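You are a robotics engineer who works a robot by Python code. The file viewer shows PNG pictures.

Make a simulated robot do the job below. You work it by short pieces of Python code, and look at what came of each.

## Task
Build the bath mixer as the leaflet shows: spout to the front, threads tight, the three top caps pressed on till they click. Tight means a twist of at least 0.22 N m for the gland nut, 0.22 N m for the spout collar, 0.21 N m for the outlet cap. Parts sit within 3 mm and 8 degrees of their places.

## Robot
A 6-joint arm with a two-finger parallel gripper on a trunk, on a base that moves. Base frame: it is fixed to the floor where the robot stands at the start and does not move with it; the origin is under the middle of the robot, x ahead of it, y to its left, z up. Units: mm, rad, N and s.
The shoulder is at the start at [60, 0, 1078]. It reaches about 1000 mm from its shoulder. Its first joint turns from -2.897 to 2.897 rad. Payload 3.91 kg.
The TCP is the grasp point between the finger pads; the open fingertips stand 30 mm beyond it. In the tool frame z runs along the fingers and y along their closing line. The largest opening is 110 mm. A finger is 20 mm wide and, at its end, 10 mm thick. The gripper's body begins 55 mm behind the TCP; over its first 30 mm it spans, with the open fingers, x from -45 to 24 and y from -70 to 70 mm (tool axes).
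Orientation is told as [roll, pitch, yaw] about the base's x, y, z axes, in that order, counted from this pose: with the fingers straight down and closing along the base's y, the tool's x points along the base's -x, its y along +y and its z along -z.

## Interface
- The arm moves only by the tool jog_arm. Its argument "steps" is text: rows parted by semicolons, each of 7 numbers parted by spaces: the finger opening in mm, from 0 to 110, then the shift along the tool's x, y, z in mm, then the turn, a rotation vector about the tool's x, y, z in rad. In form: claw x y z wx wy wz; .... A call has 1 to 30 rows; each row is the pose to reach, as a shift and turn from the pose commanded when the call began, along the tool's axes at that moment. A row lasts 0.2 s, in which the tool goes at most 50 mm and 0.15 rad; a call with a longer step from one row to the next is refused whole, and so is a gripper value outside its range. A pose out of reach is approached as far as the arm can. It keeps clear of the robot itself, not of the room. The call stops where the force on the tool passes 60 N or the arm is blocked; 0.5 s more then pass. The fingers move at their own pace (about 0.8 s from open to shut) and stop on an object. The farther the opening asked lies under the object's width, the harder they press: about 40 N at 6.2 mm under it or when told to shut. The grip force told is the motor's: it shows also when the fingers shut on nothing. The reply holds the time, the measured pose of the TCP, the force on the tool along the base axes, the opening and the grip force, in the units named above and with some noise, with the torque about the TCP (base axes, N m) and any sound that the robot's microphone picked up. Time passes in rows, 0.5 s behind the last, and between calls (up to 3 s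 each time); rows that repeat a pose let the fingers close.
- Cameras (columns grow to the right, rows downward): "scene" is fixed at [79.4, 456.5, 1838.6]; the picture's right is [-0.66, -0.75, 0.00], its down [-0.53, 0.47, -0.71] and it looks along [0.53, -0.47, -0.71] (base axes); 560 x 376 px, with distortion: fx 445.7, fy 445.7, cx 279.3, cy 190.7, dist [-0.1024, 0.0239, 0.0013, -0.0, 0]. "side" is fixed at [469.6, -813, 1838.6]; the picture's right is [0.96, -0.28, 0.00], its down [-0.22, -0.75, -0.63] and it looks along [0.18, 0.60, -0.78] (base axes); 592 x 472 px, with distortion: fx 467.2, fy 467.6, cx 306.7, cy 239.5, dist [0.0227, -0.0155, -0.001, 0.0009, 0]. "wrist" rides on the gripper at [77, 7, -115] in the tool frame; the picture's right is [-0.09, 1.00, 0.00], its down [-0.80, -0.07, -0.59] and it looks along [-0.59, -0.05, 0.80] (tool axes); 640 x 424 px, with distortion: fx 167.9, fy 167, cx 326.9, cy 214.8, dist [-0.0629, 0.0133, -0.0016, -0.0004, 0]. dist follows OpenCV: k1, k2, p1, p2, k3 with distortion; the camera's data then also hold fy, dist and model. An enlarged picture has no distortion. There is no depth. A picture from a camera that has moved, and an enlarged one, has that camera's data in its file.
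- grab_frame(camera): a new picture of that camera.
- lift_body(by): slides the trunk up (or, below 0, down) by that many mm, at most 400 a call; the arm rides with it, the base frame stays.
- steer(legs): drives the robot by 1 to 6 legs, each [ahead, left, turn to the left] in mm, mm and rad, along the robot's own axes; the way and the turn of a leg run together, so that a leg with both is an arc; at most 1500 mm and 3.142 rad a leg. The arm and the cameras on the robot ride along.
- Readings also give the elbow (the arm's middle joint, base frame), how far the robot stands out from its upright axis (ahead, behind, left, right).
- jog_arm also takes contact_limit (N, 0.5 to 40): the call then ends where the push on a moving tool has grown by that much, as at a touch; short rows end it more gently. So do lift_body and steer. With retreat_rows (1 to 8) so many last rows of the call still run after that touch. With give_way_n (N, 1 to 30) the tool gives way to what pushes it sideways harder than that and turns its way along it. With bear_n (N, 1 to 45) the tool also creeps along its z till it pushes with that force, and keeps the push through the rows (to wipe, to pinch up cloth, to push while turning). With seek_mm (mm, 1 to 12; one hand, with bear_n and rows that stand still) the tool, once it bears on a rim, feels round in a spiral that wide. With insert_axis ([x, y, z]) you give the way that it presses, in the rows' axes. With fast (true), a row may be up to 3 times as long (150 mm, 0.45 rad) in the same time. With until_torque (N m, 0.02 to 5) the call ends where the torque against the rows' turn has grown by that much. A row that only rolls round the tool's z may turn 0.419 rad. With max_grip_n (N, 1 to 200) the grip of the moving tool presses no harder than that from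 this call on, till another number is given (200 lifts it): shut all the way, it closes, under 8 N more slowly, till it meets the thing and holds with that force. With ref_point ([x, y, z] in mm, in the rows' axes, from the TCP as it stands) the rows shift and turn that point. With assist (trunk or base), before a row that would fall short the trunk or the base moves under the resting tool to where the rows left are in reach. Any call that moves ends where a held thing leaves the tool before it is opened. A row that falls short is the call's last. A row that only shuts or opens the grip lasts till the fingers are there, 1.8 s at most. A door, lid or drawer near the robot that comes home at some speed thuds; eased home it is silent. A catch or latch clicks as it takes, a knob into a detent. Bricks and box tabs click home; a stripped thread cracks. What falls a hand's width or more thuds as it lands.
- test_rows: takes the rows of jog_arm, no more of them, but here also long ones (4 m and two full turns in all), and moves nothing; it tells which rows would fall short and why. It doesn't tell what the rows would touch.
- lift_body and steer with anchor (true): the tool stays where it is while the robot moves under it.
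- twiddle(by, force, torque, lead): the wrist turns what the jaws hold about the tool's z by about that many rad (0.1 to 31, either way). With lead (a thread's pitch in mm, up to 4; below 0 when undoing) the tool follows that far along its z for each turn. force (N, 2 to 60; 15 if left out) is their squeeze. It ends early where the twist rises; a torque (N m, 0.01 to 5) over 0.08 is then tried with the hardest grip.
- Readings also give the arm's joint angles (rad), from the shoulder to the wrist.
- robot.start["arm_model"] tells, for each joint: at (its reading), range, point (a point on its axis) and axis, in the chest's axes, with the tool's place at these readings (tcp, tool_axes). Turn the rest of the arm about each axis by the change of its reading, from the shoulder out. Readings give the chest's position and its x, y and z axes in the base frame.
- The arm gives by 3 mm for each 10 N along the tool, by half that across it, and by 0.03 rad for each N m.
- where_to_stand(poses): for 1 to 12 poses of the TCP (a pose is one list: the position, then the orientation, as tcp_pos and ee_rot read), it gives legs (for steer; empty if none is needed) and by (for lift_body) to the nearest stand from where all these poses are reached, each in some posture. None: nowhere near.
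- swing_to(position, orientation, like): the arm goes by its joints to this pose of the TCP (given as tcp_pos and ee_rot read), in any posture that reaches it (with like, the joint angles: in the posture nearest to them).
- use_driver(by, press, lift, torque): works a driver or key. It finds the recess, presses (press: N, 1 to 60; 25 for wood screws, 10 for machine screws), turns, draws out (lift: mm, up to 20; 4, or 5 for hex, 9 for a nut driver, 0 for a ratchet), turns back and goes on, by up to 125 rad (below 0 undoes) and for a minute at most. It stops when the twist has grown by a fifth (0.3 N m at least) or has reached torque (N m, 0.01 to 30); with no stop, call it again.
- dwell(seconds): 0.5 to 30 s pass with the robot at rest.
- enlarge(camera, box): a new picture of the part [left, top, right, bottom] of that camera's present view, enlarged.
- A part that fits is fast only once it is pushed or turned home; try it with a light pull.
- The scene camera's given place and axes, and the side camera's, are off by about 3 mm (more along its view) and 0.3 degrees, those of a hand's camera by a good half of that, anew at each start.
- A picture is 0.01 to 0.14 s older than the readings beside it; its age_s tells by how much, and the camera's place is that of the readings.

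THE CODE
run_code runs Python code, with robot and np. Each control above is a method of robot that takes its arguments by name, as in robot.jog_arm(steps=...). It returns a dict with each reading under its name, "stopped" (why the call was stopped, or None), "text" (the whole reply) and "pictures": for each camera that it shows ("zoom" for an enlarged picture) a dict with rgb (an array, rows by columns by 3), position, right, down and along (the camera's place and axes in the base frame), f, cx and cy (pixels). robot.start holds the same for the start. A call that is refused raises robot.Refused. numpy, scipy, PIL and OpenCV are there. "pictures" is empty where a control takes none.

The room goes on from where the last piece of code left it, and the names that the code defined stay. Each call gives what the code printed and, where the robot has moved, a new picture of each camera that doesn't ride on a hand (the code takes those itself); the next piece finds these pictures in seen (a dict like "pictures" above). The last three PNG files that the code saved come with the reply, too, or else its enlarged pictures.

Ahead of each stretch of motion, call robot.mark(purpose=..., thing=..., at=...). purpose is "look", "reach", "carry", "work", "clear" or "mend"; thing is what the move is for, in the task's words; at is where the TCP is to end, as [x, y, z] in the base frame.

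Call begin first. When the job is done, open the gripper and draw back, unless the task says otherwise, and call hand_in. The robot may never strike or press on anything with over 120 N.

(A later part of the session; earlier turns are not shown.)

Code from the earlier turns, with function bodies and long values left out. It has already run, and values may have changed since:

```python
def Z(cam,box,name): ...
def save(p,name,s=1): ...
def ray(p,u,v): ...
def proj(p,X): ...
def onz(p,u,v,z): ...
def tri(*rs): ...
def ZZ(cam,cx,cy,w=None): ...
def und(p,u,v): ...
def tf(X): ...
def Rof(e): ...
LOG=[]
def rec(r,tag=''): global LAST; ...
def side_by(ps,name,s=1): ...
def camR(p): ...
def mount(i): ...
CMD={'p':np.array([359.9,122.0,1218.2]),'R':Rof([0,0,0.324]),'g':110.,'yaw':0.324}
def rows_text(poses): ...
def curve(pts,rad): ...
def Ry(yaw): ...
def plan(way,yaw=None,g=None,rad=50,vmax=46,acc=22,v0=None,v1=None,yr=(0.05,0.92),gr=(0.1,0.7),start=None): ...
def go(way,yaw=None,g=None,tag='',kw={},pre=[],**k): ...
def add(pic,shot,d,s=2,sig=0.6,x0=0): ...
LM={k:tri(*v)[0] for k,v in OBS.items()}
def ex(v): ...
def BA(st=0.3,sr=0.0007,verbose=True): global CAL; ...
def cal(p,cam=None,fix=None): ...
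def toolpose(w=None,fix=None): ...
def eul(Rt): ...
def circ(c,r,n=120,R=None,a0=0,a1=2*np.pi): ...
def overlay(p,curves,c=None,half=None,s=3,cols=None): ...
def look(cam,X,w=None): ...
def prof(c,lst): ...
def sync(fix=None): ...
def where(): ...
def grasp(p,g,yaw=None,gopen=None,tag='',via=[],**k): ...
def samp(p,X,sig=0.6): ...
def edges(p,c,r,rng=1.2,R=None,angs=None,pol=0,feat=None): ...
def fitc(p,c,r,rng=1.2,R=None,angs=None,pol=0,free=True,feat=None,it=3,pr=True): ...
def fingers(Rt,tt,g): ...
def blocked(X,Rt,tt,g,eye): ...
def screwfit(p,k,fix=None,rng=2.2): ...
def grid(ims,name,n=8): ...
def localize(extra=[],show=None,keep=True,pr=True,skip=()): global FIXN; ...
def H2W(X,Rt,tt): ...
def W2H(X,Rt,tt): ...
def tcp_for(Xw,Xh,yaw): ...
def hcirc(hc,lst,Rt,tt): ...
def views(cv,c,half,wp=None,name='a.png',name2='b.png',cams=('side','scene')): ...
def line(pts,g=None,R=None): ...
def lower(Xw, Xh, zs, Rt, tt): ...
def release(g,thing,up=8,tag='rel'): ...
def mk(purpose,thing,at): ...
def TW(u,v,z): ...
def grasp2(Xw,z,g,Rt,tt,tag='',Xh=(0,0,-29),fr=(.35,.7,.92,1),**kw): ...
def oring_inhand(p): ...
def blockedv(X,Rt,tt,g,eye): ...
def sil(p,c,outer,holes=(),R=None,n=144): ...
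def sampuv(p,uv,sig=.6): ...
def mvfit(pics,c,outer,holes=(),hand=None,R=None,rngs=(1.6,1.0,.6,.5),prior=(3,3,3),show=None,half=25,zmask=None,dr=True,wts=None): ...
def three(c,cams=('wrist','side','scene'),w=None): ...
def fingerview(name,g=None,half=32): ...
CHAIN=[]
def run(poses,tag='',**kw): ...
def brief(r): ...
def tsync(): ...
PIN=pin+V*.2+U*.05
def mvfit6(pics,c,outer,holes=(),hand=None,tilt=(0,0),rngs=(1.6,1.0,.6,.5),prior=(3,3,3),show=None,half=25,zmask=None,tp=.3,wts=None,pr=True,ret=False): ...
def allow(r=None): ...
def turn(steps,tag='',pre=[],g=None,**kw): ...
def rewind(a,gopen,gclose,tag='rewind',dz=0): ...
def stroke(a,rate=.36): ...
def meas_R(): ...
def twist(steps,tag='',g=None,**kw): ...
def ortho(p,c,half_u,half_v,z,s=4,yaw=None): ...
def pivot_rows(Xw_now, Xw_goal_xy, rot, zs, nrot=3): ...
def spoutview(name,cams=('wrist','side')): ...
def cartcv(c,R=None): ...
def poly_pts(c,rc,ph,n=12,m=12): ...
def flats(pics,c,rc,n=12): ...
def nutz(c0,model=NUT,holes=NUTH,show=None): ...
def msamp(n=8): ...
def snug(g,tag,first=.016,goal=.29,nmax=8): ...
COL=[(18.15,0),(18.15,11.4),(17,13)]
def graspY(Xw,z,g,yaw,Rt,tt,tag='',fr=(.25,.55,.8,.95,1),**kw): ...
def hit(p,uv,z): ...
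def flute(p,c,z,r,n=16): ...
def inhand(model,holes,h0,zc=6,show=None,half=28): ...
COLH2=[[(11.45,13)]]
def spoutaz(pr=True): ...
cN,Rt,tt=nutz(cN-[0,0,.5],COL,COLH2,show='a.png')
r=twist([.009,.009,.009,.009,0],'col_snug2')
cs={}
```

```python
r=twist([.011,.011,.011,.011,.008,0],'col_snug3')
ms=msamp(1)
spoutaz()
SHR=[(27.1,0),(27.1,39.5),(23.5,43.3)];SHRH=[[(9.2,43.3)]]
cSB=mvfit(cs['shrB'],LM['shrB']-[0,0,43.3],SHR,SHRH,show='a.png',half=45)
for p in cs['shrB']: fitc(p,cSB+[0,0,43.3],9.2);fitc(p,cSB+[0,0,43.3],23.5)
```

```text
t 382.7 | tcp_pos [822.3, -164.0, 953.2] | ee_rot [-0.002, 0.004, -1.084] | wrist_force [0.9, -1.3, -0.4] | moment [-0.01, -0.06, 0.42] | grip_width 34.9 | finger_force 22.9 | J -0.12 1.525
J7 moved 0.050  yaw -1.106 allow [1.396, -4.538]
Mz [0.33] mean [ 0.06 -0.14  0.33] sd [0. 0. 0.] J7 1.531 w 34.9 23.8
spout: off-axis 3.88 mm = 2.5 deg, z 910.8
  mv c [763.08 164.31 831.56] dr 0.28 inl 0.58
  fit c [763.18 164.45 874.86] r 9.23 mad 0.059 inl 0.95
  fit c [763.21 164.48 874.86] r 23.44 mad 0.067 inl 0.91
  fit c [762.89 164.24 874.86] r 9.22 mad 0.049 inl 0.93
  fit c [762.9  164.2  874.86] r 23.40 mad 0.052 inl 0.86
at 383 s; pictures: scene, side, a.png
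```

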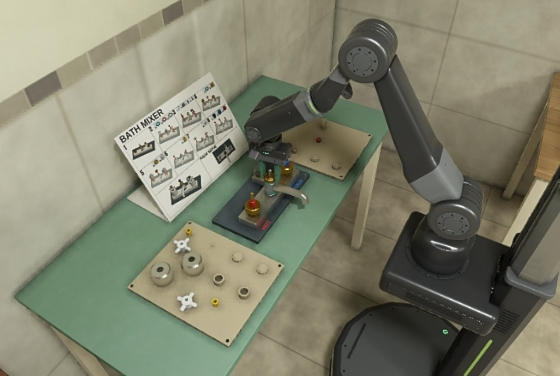

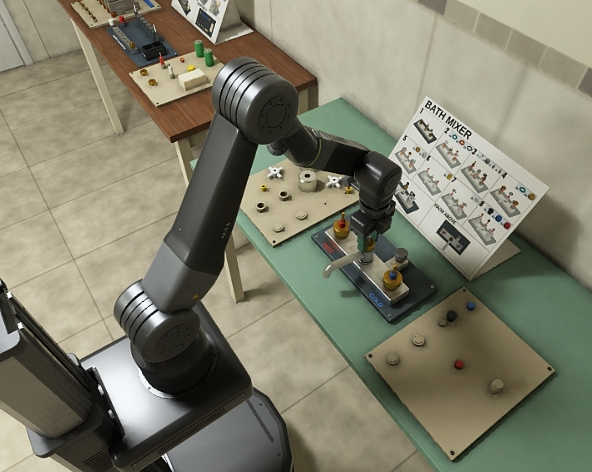

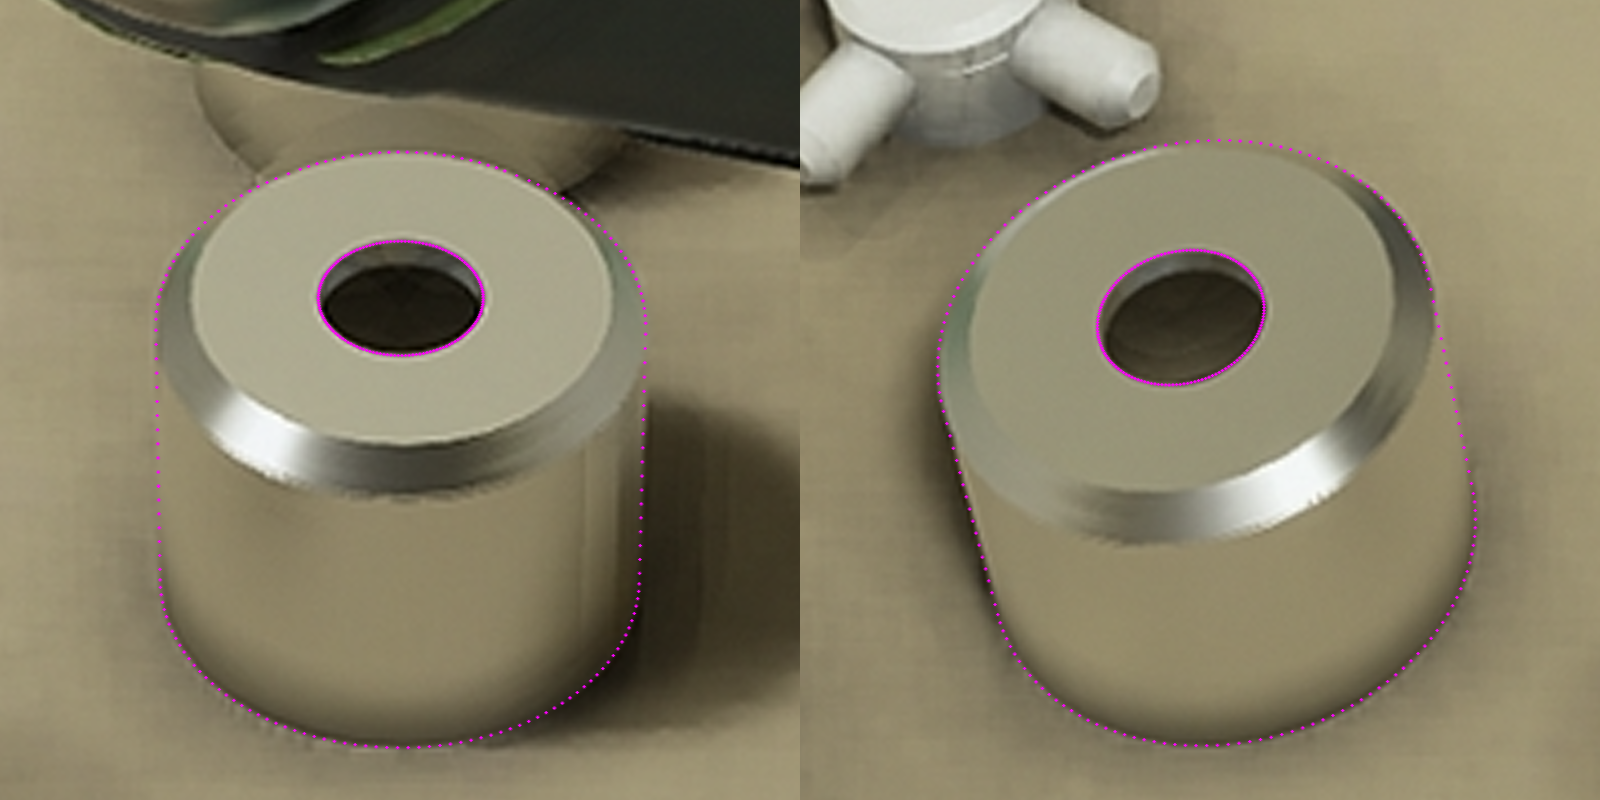

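```python
CMD['R']=meas_R();tsync()
release(46,'spout collar',up=8)
Rt,tt=localize(pr=False);CMD['R']=meas_R();CMD['yaw']=eul(CMD['R'])[2];tsync();print(eul(CMD['R']),tt)
spoutaz()
SHR=[(27.35,0),(27.35,39.5),(23.45,43.3)];SHRH=[[(9.22,43.3)]]
p=CMD['p'].copy();goal=np.array([cSB[0],cSB[1],911.])
mk('reach','shroud',[cSB[0],cSB[1],878])
r=go([p+[0,0,45],[790,10,1003],[goal[0],goal[1],965],goal],yaw=0.07,g=68,rad=[30,60,40],yr=(.13,.9),gr=(.2,.7),tag='hov_shrB')
Rt,tt=localize()
ps=three(cSB+[0,0,22])
cSB=mvfit(ps,cSB,SHR,SHRH,hand=(Rt,tt,68),show='a.png',half=45)
print(W2H(cSB,Rt,tt))
```

```text
t 384.7 | tcp_pos [822.0, -163.8, 961.5] | ee_rot [-0.002, 0.004, -1.099] | wrist_force [-0.2, -0.1, -0.7] | moment [0.01, 0.03, -0.01] | grip_width 46.1 | finger_force 0.0 | J -0.12 1.541
[-0.   0.  -1.1] [ 820.97 -163.84  961.24]
spout: off-axis 3.88 mm = 2.5 deg, z 910.8
rows 13
t 388.2 | tcp_pos [762.2, 163.2, 911.9] | ee_rot [0.003, -0.007, 0.068] | wrist_force [0.2, -0.7, 0.5] | moment [0.0, -0.01, -0.02] | grip_width 68.0 | finger_force 0.1 | J -0.623 0.88
  rej scrCB [5.09 0.42 0.06]
loc ['scrHF', 'R2'] res [ 0.  -0.  -0.1 -0.1] fix [-0.27 -0.13 -0.13  0.51 -0.66  1.15]
true TCP [762.23 163.33 911.94] eul [ 1.4 -7.2 68.7] err vs cmd [-0.85 -0.97  0.94]
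  mv c [763.21 164.46 831.59] dr 0.07 inl 0.65
[  0.47   0.95 -80.35]
at 388 s; pictures: scene, side, a.png
```

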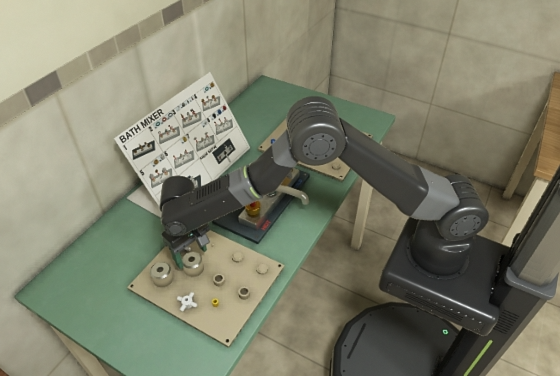

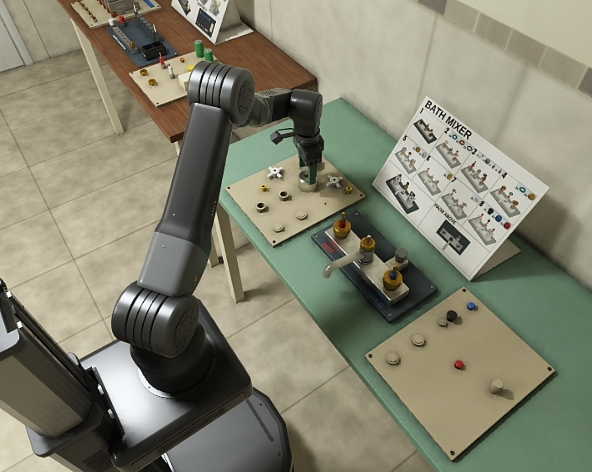

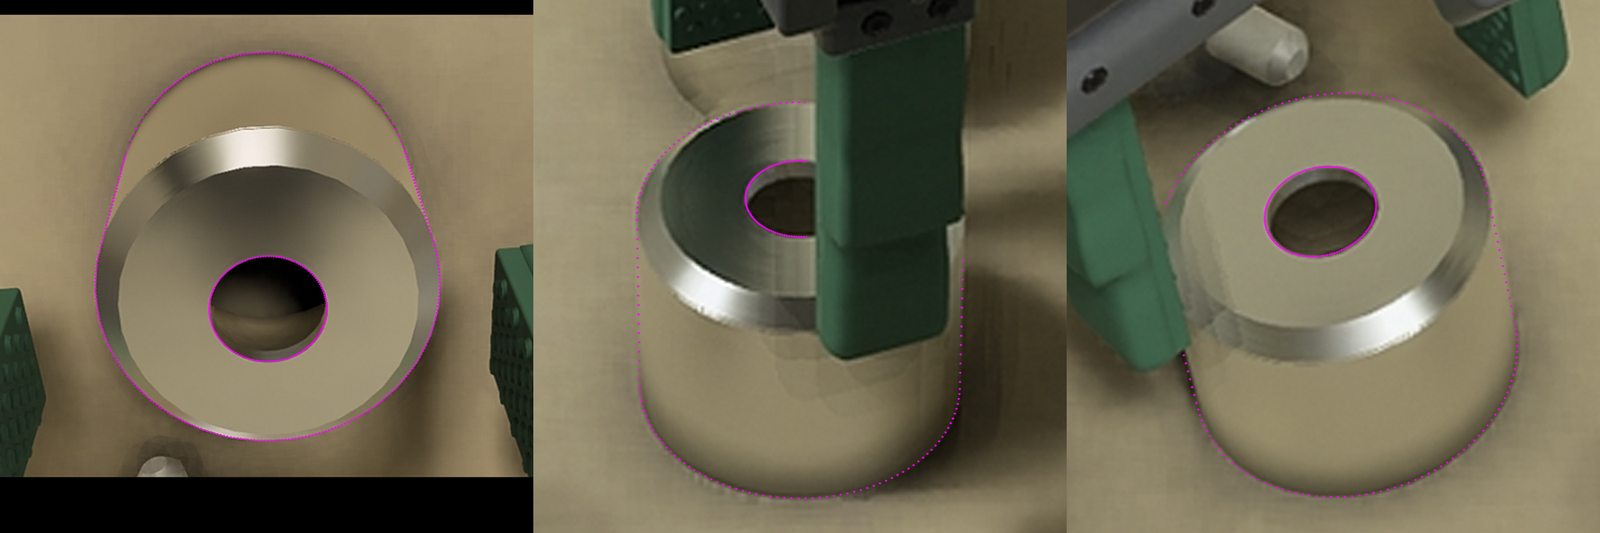

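```python
r=graspY(cSB,874,0,.07,Rt,tt,'grasp_shrB',fr=(.2,.5,.78,.94,1))
Rt,tt=localize()
ps=three(cSB+[0,0,22])
c,tl=mvfit6(ps,cSB,SHR,SHRH,hand=(Rt,tt,LAST['grip_width']),show='a.png',half=45)
hc=W2H(c,Rt,tt);print(hc)
h0,w0=inhand(SHR,SHRH,hc,zc=25)
```

```text
t 390.5 | tcp_pos [764.1, 166.3, 874.9] | ee_rot [0.003, 0.002, 0.072] | wrist_force [0.3, 0.4, -0.9] | moment [0.01, -0.02, 0.04] | grip_width 52.7 | finger_force 40.1 | J -0.621 0.871
  rej scrCB [4.54 0.42 0.17]
  rej R2 [4.62 0.55 1.29]
loc ['scrHF'] res [0.  0.1] fix [ 0.62  0.19 -0.08 -0.5   0.69 -0.43]
true TCP [763.47 166.04 874.31] eul [ 1.8  0.3 72.6] err vs cmd [0.26 1.58 0.31]
  mv6 c [762.12 165.94 831.73] tilt about U,V deg [ 0.9 -0.2] inl 0.49 score 0.428
[ -1.34  -0.08 -42.58]
  in hand [ -1.68  -0.07 -42.21] tilt fwd/left deg [ 0.2 -0.3]
at 391 s; pictures: scene, side, a.png
```

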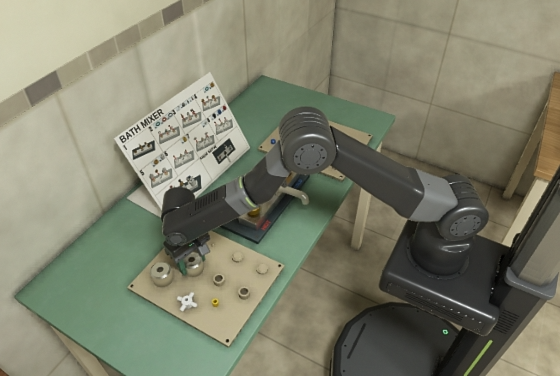

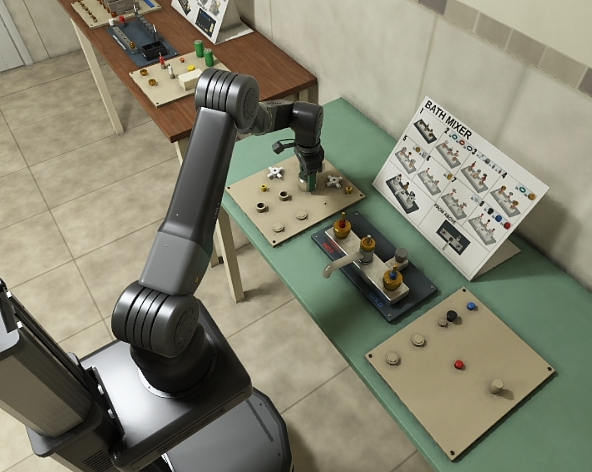

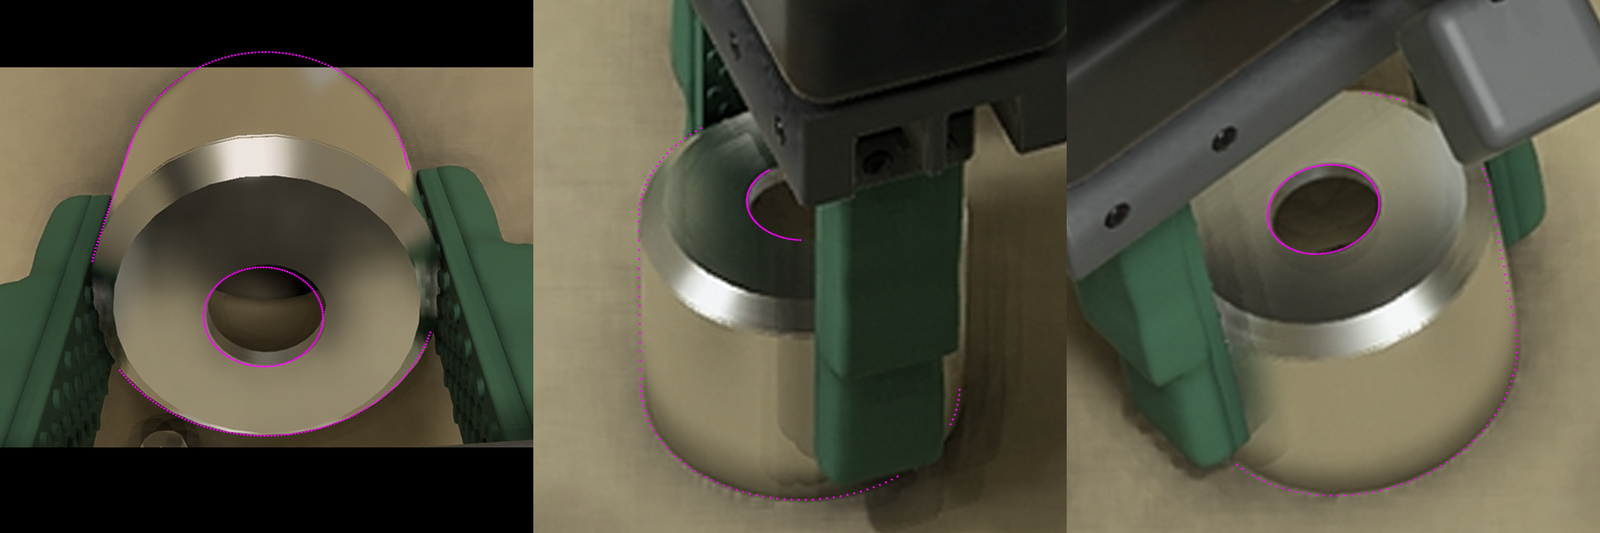

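```python
rows=[]
for ch in CHAIN:
    s=ch['shot']
    if s-1 not in CAL['shot'] or s not in CAL['shot']: continue
    a=toolpose(LOG[s-1][2],fix=CAL['shot'][s-1])[1];b=toolpose(LOG[s][2],fix=CAL['shot'][s])[1]
    cm=ch['poses'][-1][1]-ch['p0']
    if np.hypot(*cm[:2])<8 and cm[2]<-4:
        rep=np.array(LOG[s][1]['tcp_pos'])-LOG[s-1][1]['tcp_pos']
        print('%-14s cmd'%LOG[s][0],cm.round(1),'true',(b-a).round(1),'err',(b-a-cm)[:2].round(1),'reported',rep.round(1),'stop' if ch['stopped'] else '')
        rows.append(np.r_[cm[:2],(b-a)[:2]])
rows=np.array(rows);x=rows[:,:2].ravel();y=rows[:,2:].ravel();k=x@y/(x@x);print('gain',k,'sd',(y-k*x).std(),'sd at gain 1',(y-x).std())
```

```text
tealA_down     cmd [ -0.9  -2.6 -59.9] true [ -1.4  -3.6 -59.8] err [-0.5 -1. ] reported [ -0.8  -2.8 -59.6] 
grasp_orange   cmd [ -0.4   1.7 -11.2] true [ -0.1   1.9 -11.5] err [0.3 0.2] reported [ 0.4  2.7 -9.3] 
orange_set     cmd [ 0.2 -0.3 -4.7] true [-0.6 -0.7 -4.6] err [-0.8 -0.4] reported [-0.5 -0.3 -5.6] 
grasp_ocap     cmd [  0.1  -0.  -21. ] true [ -1.3   1.1 -19.6] err [-1.4  1.1] reported [ -0.4   1.6 -21.2] 
ocap_set       cmd [ -0.8   0.4 -16.7] true [ -0.7   0.6 -10.1] err [0.1 0.1] reported [  0.8   0.5 -11.4] stop
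grasp_spout    cmd [ -0.8   0.8 -38.2] true [ -0.1   2.4 -40.1] err [0.7 1.6] reported [  1.    0.2 -38.8] 
spout_down     cmd [  2.3   2.2 -66.1] true [  2.2   2.1 -63. ] err [-0.1 -0.1] reported [  2.1   2.4 -62.1] stop
grasp_red      cmd [  0.6   1.9 -20.4] true [ -0.3   1.4 -20.7] err [-0.9 -0.5] reported [  0.2   0.  -20.4] 
red_set        cmd [ -1.1   0.1 -32.4] true [ -0.9   1.3 -30. ] err [0.2 1.2] reported [  0.6   3.6 -29.7] 
grasp_blue     cmd [  0.2   0.2 -20.8] true [  0.2   0.8 -20.4] err [-0.   0.6] reported [  0.4   2.2 -21.4] 
blue_set       cmd [ -0.7  -0.3 -29.3] true [ -0.8   0.1 -28.9] err [-0.1  0.4] reported [ -0.6   1.8 -28.7] 
grasp_tealB    cmd [-1.9 -1.  -9.8] true [-2.  -1.9 -8.4] err [-0.1 -0.9] reported [ -3.1  -2.1 -10.7] 
tealB_set      cmd [  2.   -0.1 -20. ] true [  1.7  -1.  -19.6] err [-0.3 -0.9] reported [  2.8  -0.1 -20.6] 
grasp_nutB     cmd [ -0.4   1.2 -23.5] true [ -2.    2.2 -23.7] err [-1.5  1. ] reported [ -1.5   1.3 -24.3] 
grasp_nutB2    cmd [  0.6   2.  -20.7] true [  0.6   2.4 -21.4] err [0.  0.4] reported [  0.7   2.1 -21.9] 
nutB_set       cmd [ -0.5  -1.1 -27.6] true [ -0.5  -1.1 -21. ] err [-0.  0.] reported [ -0.3  -1.4 -20.8] stop
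grasp_nutA     cmd [ -2.4  -4.  -23.5] true [ -3.9  -4.7 -21.3] err [-1.5 -0.7] reported [ -2.   -6.6 -21.7] 
nutA_set       cmd [ -2.3  -0.7 -20.5] true [ -2.3  -0.6 -16.9] err [-0.   0.1] reported [ -2.   -2.  -18.2] stop
grasp_col      cmd [  0.2   1.2 -14.7] true [  0.3   1.3 -13.7] err [0.2 0.1] reported [  0.    2.  -14.6] 
grasp_col2     cmd [  0.1   0.3 -19. ] true [  0.3   0.6 -19.2] err [0.2 0.2] reported [  0.3   0.3 -19.4] 
col_set        cmd [  1.8  -1.5 -14.5] true [ 3.5 -2.9 -5.8] err [ 1.7 -1.4] reported [ 3.4 -3.  -5.3] stop
col_set2       cmd [-1.6  1.5 -8.4] true [-1.6  1.3 -5.1] err [ 0.  -0.3] reported [-1.7  2.8 -5.8] stop
grasp_shrB     cmd [  1.    1.1 -37.9] true [  1.2   2.7 -37.6] err [0.3 1.6] reported [  1.9   3.1 -37. ] 
gain 1.2093673743541127 sd 0.7137225772932348 sd at gain 1 0.7691943828053255
at 391 s; pictures: none, as the robot has not moved
```

```python
hc=np.array([-1.5,-.07,-42.5]);CMD['R']=Ry(.0715);CMD['yaw']=.0715;tsync();p=CMD['p'].copy()
CO=np.array([853.8,-259.1,0]);HO=np.array([789.5,-69.55,0])
goal=tcp_for(CO+[0,0,908.],hc,.07);print(goal)
mk('carry','shroud',goal-[0,0,43.5])
r=go([p+[0,0,85],[795,20,1018],[goal[0],goal[1],1022],goal],yaw=.07,rad=[50,60,30],v0=9,v1=9,tag='shrB_cold')
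Rt,tt=localize()
cN=H2W(hc,Rt,tt);print(cN)
if not r['stopped']:
    ps=three(cN+[0,0,22])
    c,tl=mvfit6(ps,cN,SHR,SHRH,hand=(Rt,tt,LAST['grip_width']),show='a.png',half=48)
    print(W2H(c,Rt,tt));inhand(SHR,SHRH,hc,zc=25)
```

```text
[ 855.29 -258.93  950.5 ]
rows 18
t 395.0 | tcp_pos [859.2, -259.3, 948.9] | ee_rot [0.004, 0.002, 0.072] | wrist_force [0.6, 0.7, -0.5] | moment [0.0, 0.01, -0.02] | grip_width 52.7 | finger_force 40.3 | J 0.077 0.173
loc ['scrCF', 'R1', 'scrHF', 'scrHB', 'L3', 'R4'] res [ 0.5  0.7 -1.  -2.9 -0.1  0.1  0.2  0.5 -0.5 -0.1  0.8  0.6] fix [ 0.45 -0.77  0.04  3.41  0.3   0.79]
true TCP [ 858.26 -259.98  948.6 ] eul [ 4.1  3.  70. ] err vs cmd [ 2.97 -1.06 -1.9 ]
[ 856.63 -259.99  906.1 ]
  mv6 c [ 856.28 -259.99  906.42] tilt about U,V deg [0.2 0. ] inl 0.64 score 0.534
[ -1.85  -0.05 -42.18]
  in hand [ -1.87  -0.05 -42.15] tilt fwd/left deg [0.3 0.1]
at 395 s; pictures: scene, side, a.png
```

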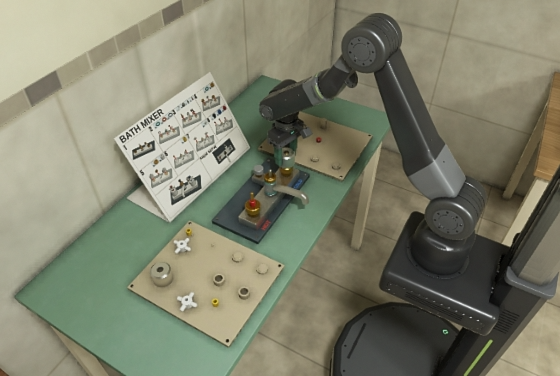

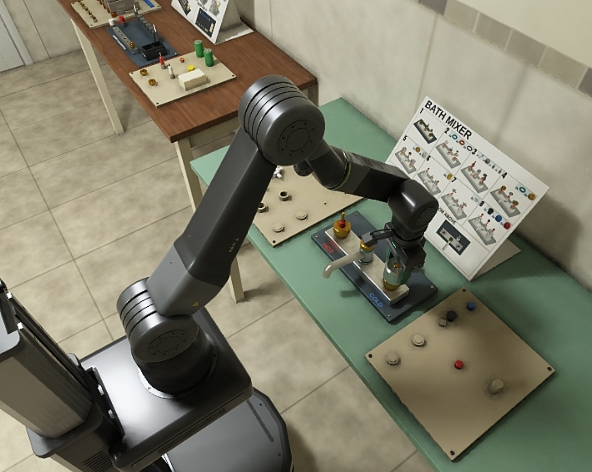

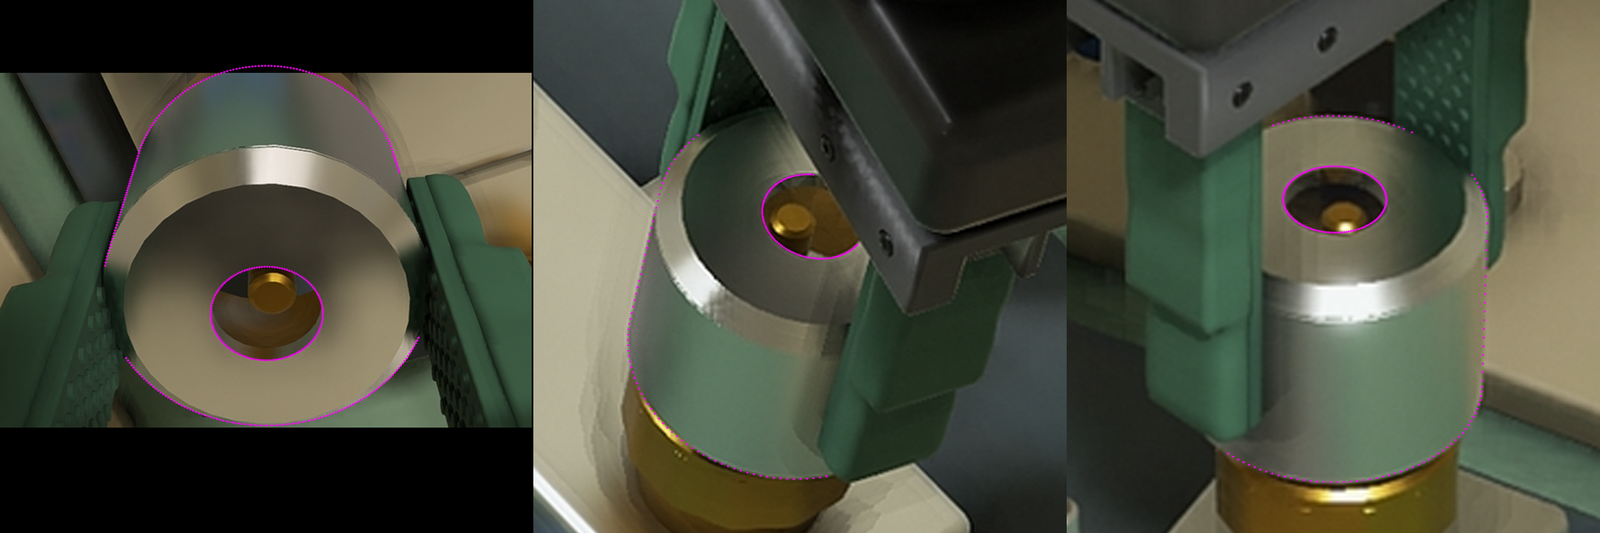

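```python
hc=np.array([-1.85,-.05,-42.2]);tsync();z0=tt[2]
zs=[z0-d for d in (.5,2,4,6.5,10,15,20,24,27,30,34,38,40.5,42,43,44)]
r=run(lower(CO+[-.0,.1,0],hc,zs,Rt,tt),'shrB_set',contact_limit=5)
Rt,tt=localize()
cN=H2W(hc,Rt,tt);print(cN)
ps=three(cN+[0,0,22])
c,tl=mvfit6(ps,cN,SHR,SHRH,hand=(Rt,tt,LAST['grip_width']),show='a.png',half=48)
```

```text
xy corr [-2.48  1.  ]
t 398.9 | tcp_pos [854.5, -258.2, 907.6] | ee_rot [0.004, 0.002, 0.072] | wrist_force [1.5, 0.1, -1.1] | moment [0.01, -0.02, -0.01] | grip_width 52.7 | finger_force 39.5 | J 0.072 0.176
   >> stopped in row 16: the force on the tool changed by as much as was asked; the commanded pose now lies on the row's line, as far along as the tool got
loc ['scrCF', 'R1', 'scrHF', 'scrHB', 'L3'] res [-0.2  1.4  0.4 -0.6 -0.1 -0.4 -0.2  0.6 -0.1 -0.3] fix [ 0.57 -0.38 -0.32 -0.73 -2.07  0.23]
true TCP [ 854.15 -258.15  908.15] eul [ 2.9  1.7 69.6] err vs cmd [-1.64  0.84  3.56]
[ 852.23 -258.21  865.96]
  mv6 c [ 852.31 -258.25  866.04] tilt about U,V deg [ 0.3 -0.2] inl 0.60 score 0.456
at 399 s; pictures: scene, side, a.png
```

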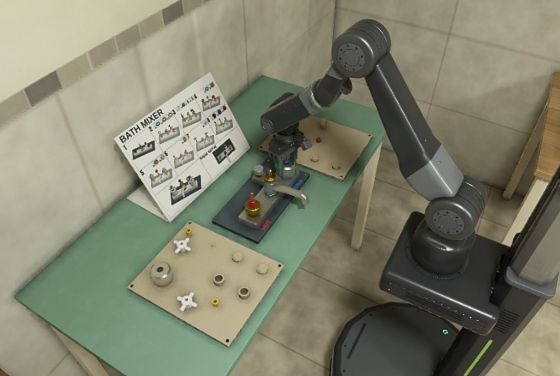

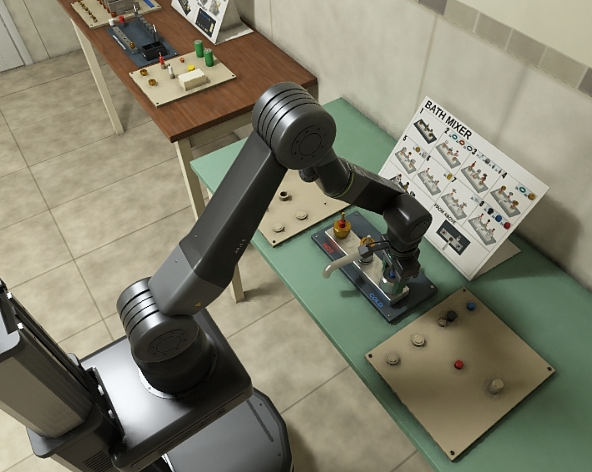

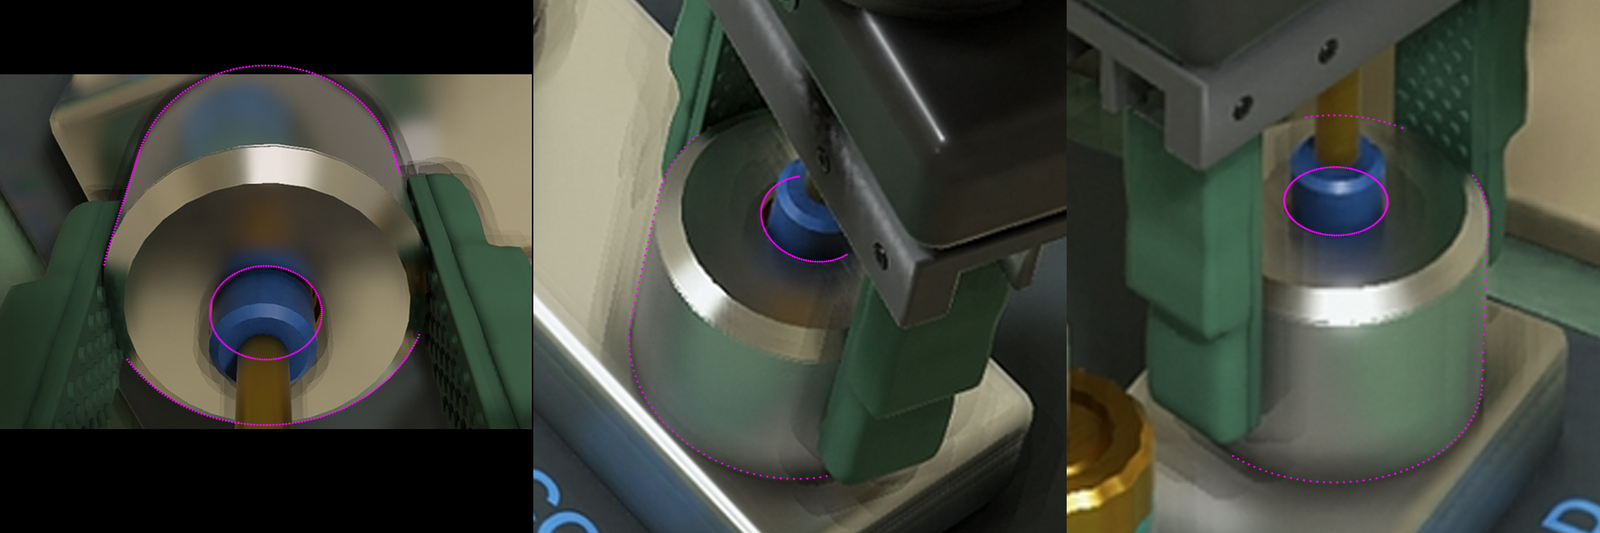

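```python
tsync();p=CMD['p'].copy();d=(CO-c)*[.8,.8,0]
q=p+d+[0,0,-.8]
mk('clear','shroud',q+[0,0,10])
r=run(line([q,q])+line([q,q+[0,0,4],q+[0,0,10]],g=66),'shrB_rel')
Rt,tt=localize()
ps=three(c+[0,0,22])
c,tl=mvfit6(ps,c+d,SHR,SHRH,hand=(Rt,tt,LAST['grip_width']),show='a.png',half=48)
# body top: outline at two candidate heights
def rect(u0,u1,v0,v1,z): 
    P_=[(u0,v0),(u1,v0),(u1,v1),(u0,v1),(u0,v0)]
    return np.concatenate([np.linspace(TW(*a,z),TW(*b,z),120) for a,b in zip(P_[:-1],P_[1:])])
print(tf(c),tf(CO),tf(HO),tf(PIN))
side_by([overlay(p_,[circ(c,27.35)],c+[0,0,0],42) for p_ in three(c,cams=('side','scene'))],'b.png')
```

```text
t 400.5 | tcp_pos [856.2, -258.5, 916.7] | ee_rot [0.002, 0.006, 0.071] | wrist_force [-0.4, -0.8, -0.3] | moment [0.02, -0.03, 0.0] | grip_width 66.5 | finger_force 0.0 | J 0.073 0.176
loc ['scrCF', 'R1', 'scrHF', 'scrHB', 'L3'] res [-0.4  0.8  0.5 -0.4  0.  -0.4 -0.7  0.8  0.1 -0.5] fix [-0.09 -1.22 -1.44  1.09 -1.08 -0.86]
true TCP [ 855.53 -258.7   916.39] eul [ 1.6  4.9 69.2] err vs cmd [ 0.18  0.13 -0.96]
  mv6 c [ 852.85 -258.28  865.77] tilt about U,V deg [0.1 0.1] inl 0.60 score 0.448
[  -0.31 -101.35  865.77] [   0.33 -102.43    0.  ] [ 0.92 97.73  0.  ] [  0.55  -2.08 956.94]
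at 400 s; pictures: scene, side, a.png, b.png
```

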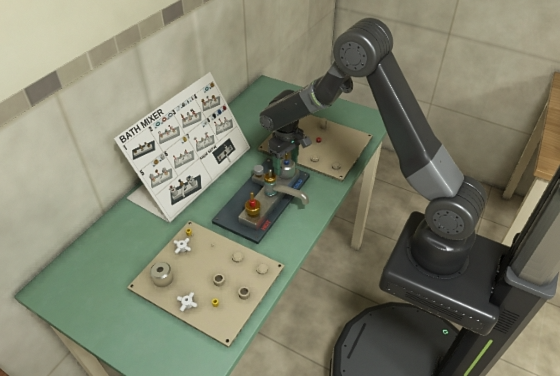

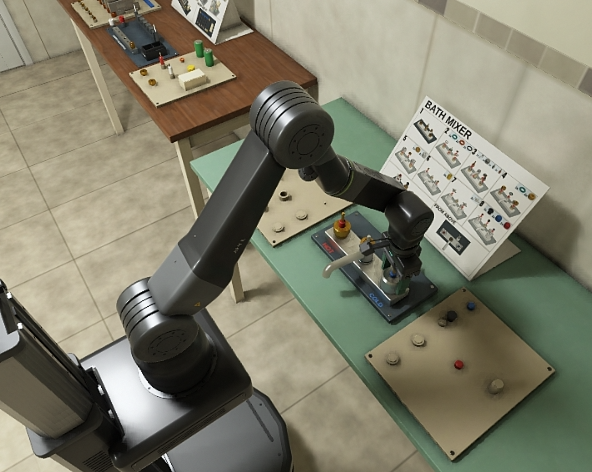

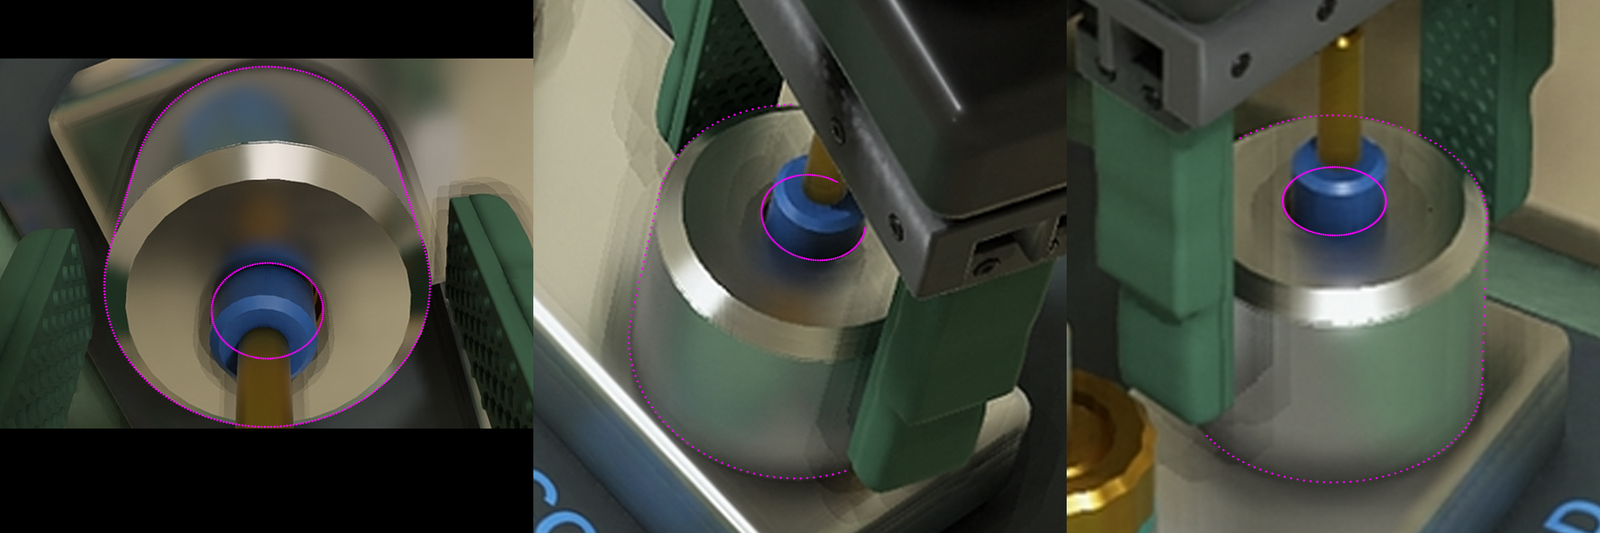

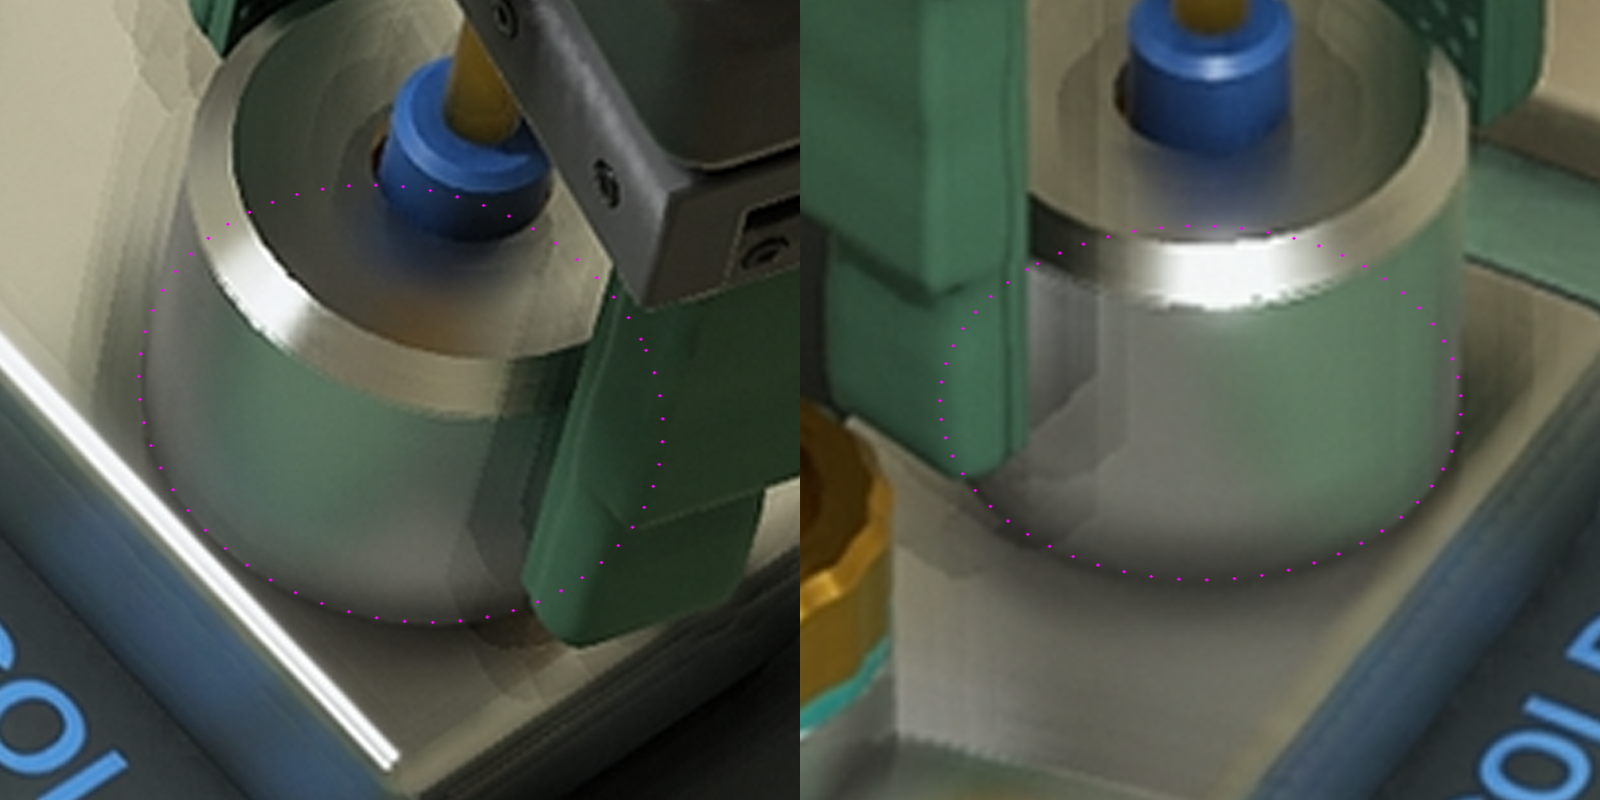

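```python
ps=three(LM['shrA']-[0,0,21],cams=('side','scene'))
cSA=mvfit(ps,LM['shrA']-[0,0,43.4],SHR,SHRH,prior=(3,3,.5))
CMD['R']=meas_R();CMD['yaw']=eul(CMD['R'])[2];tsync();print(eul(CMD['R']))
p=CMD['p'].copy();goal=np.array([cSA[0],cSA[1],911.])
mk('reach','shroud',[cSA[0],cSA[1],874])
r=go([p+[0,0,88],[815,30,1003],[goal[0],goal[1],975],goal],yaw=0.07,g=68,rad=[22,60,45],tag='hov_shrA')
Rt,tt=localize()
ps=three(cSA+[0,0,22])
cSA=mvfit(ps,cSA,SHR,SHRH,hand=(Rt,tt,68),show='a.png',half=45)
print(W2H(cSA,Rt,tt))
```

```text
mv c [789.27 246.3  832.69] dr -0.12 inl 0.49
[0.   0.01 0.07]
rows 16
t 404.8 | tcp_pos [788.6, 246.2, 911.2] | ee_rot [0.0, -0.004, 0.074] | wrist_force [0.5, -0.1, 0.5] | moment [0.02, -0.03, 0.0] | grip_width 68.0 | finger_force 0.0 | J -0.66 0.909
  rej scrCB [4.95 0.49 0.16]
loc ['scrHF', 'scrHB'] res [ 0.2 -0.3 -0.2  0.5] fix [-0.03  0.25  0.14 -1.44 -0.08  1.03]
true TCP [789.73 246.28 911.37] eul [-2.2 -3.9 72.8] err vs cmd [ 0.46 -0.01  0.37]
  mv c [790.44 246.09 831.57] dr -0.07 inl 0.61
[  0.38  -0.07 -79.8 ]
at 405 s; pictures: scene, side, a.png
```

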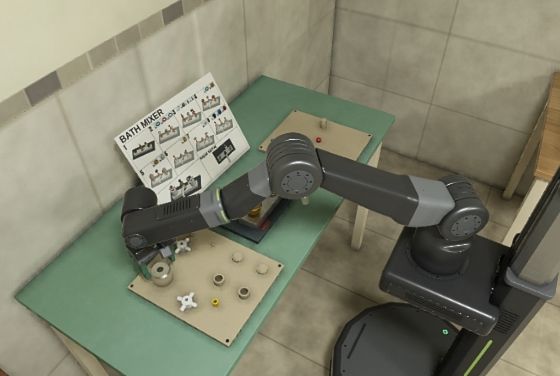

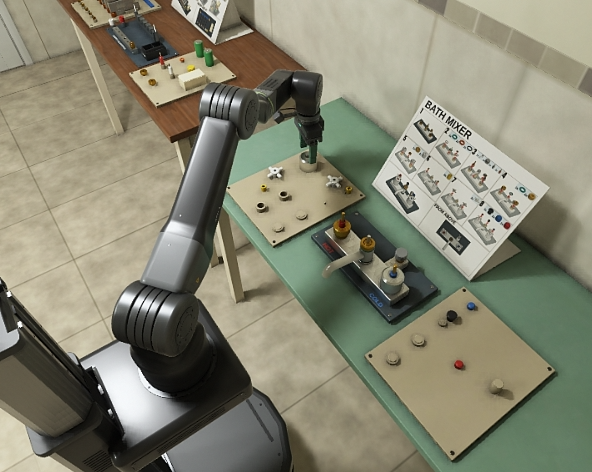

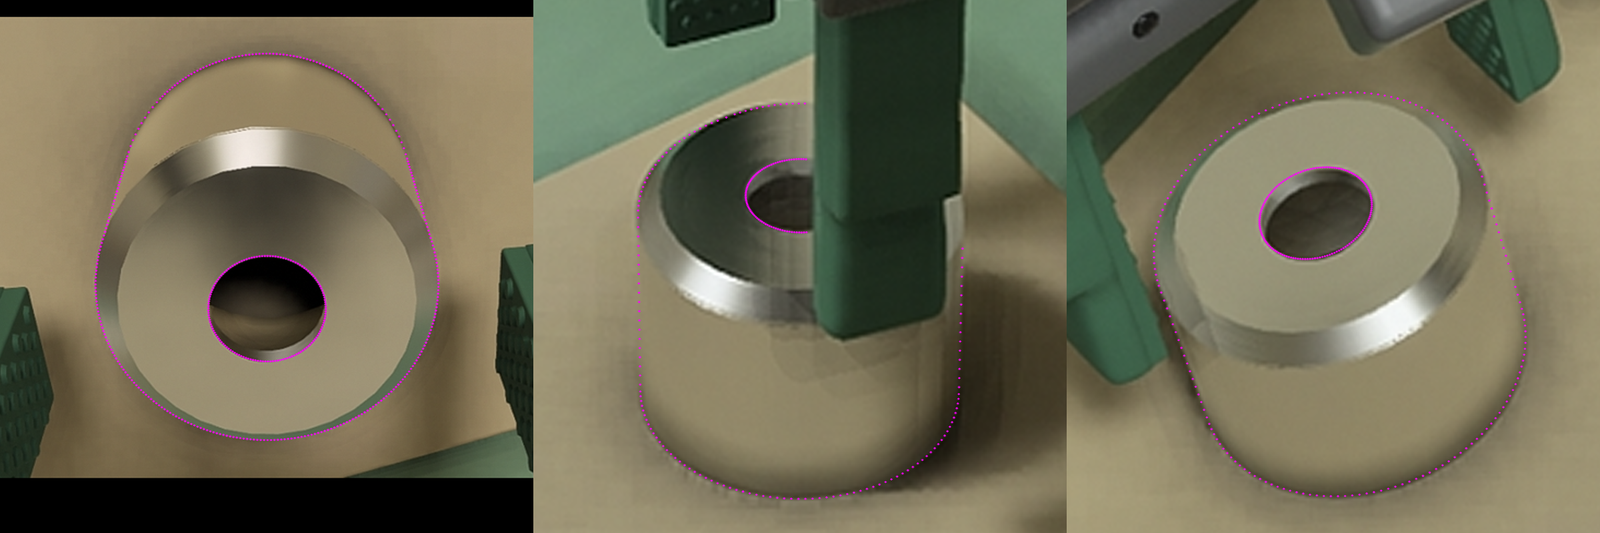

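```python
r=graspY(cSA,874,0,.07,Rt,tt,'grasp_shrA',fr=(.2,.5,.78,.94,1))
Rt,tt=localize()
ps=three(cSA+[0,0,22])
c,tl=mvfit6(ps,cSA,SHR,SHRH,hand=(Rt,tt,LAST['grip_width']))
hc=W2H(c,Rt,tt);print(hc)
h0,w0=inhand(SHR,SHRH,hc,zc=25)
if 52<r['grip_width']<53.3:
    hc=.5*(hc+h0);tsync();p=CMD['p'].copy()
    goal=tcp_for(HO+[0,0,908.],hc,.07);print(goal)
    mk('carry','shroud',goal-[0,0,42.2])
    r=go([p+[0,0,75],[790,40,1014],[goal[0],goal[1],1016],goal],yaw=.07,rad=[50,50,30],v0=9,v1=9,tag='shrA_hot')
    Rt,tt=localize()
    cN=H2W(hc,Rt,tt);print(cN)
    if not r['stopped']:
        ps=three(cN+[0,0,22])
        c,tl=mvfit6(ps,cN,SHR,SHRH,hand=(Rt,tt,LAST['grip_width']),show='a.png',half=48)
        hc=W2H(c,Rt,tt);print(hc);inhand(SHR,SHRH,hc,zc=25)
```

```text
t 407.2 | tcp_pos [789.6, 245.5, 874.5] | ee_rot [0.002, 0.006, 0.067] | wrist_force [-0.6, -0.8, 1.1] | moment [0.01, 0.02, 0.01] | grip_width 53.9 | finger_force 40.1 | J -0.656 0.911
  rej scrCB [5.11 0.48 0.17]
loc ['scrHB'] res [ 0.1 -0. ] fix [ 0.05  0.26 -0.36  0.3   0.83  0.18]
true TCP [789.22 245.86 874.82] eul [ 0.4  4.5 65.5] err vs cmd [-1.22 -0.23  0.82]
  mv6 c [790.28 245.62 831.64] tilt about U,V deg [ 0.1 -0. ] inl 0.48 score 0.426
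[  1.24  -0.33 -43.17]
  in hand [  0.8   -0.13 -42.46] tilt fwd/left deg [-0.1  0. ]
at 407 s; pictures: scene, side, 1756_zoom.png, 1758_zoom.png, 1760_zoom.png
```

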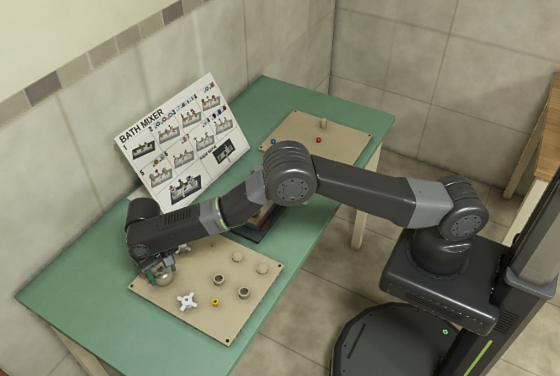

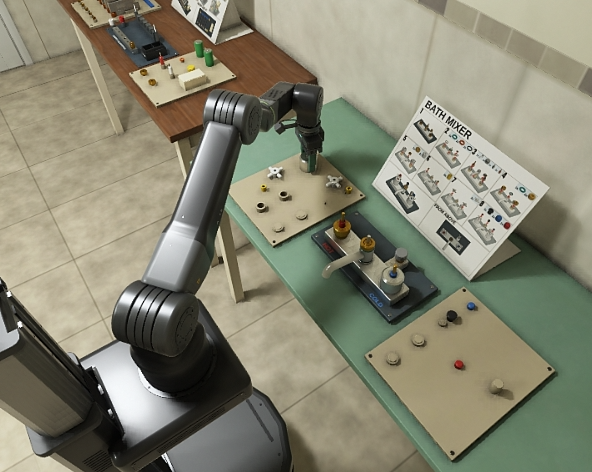

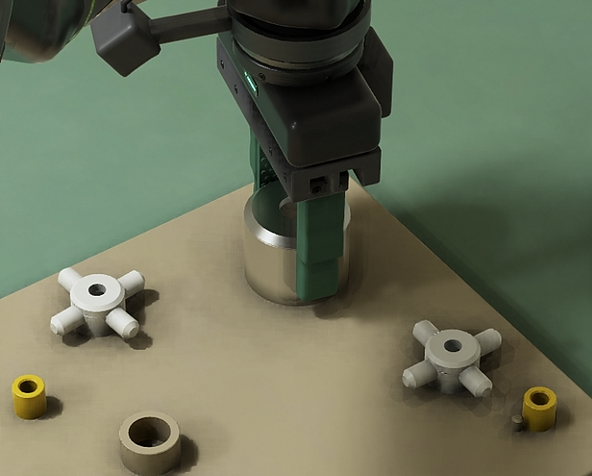

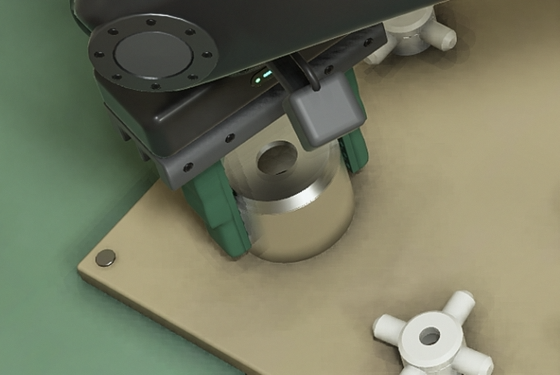

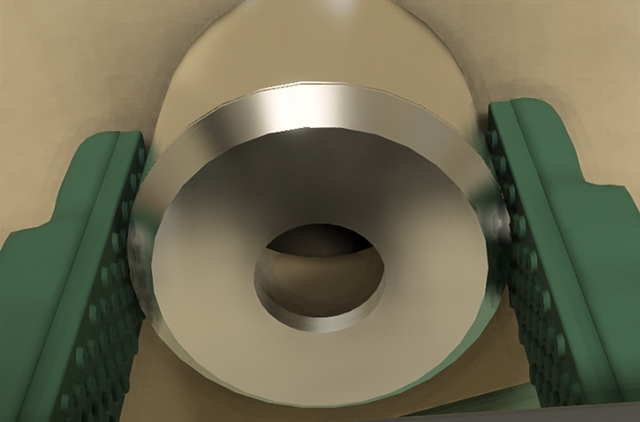

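```python
hc=.5*(hc+h0);CMD['R']=meas_R();tsync();p=CMD['p'].copy()
goal=tcp_for(HO+[0,0,908.],hc,.067);print(goal)
mk('carry','shroud',goal-[0,0,42.2])
r=run(line([p+[0,0,2.5],p+[0,0,7],p+[0,0,11],p+[0,0,12]]),'shrA_lift')
h1,w1=inhand(SHR,SHRH,h0,zc=25)
r=robot.dwell(seconds=1);rec(r,'dwell');print(r['grip_width'],r['moment'])
h2,w2=inhand(SHR,SHRH,h1,zc=25)
side_by([w0,w1,w2],'b.png',.8)
```

```text
[788.47 -69.39 950.82]
t 408.3 | tcp_pos [789.0, 245.4, 887.3] | ee_rot [0.0, 0.006, 0.067] | wrist_force [1.1, 0.0, -0.5] | moment [-0.02, 0.01, -0.03] | grip_width 53.9 | finger_force 40.1 | J -0.656 0.913
  in hand [  0.57  -0.19 -42.45] tilt fwd/left deg [-0.2  0.3]
53.9 [0.0, 0.0, -0.01]
  in hand [  0.53  -0.13 -42.33] tilt fwd/left deg [-0.2  0.2]
at 409 s; pictures: scene, side, b.png
```

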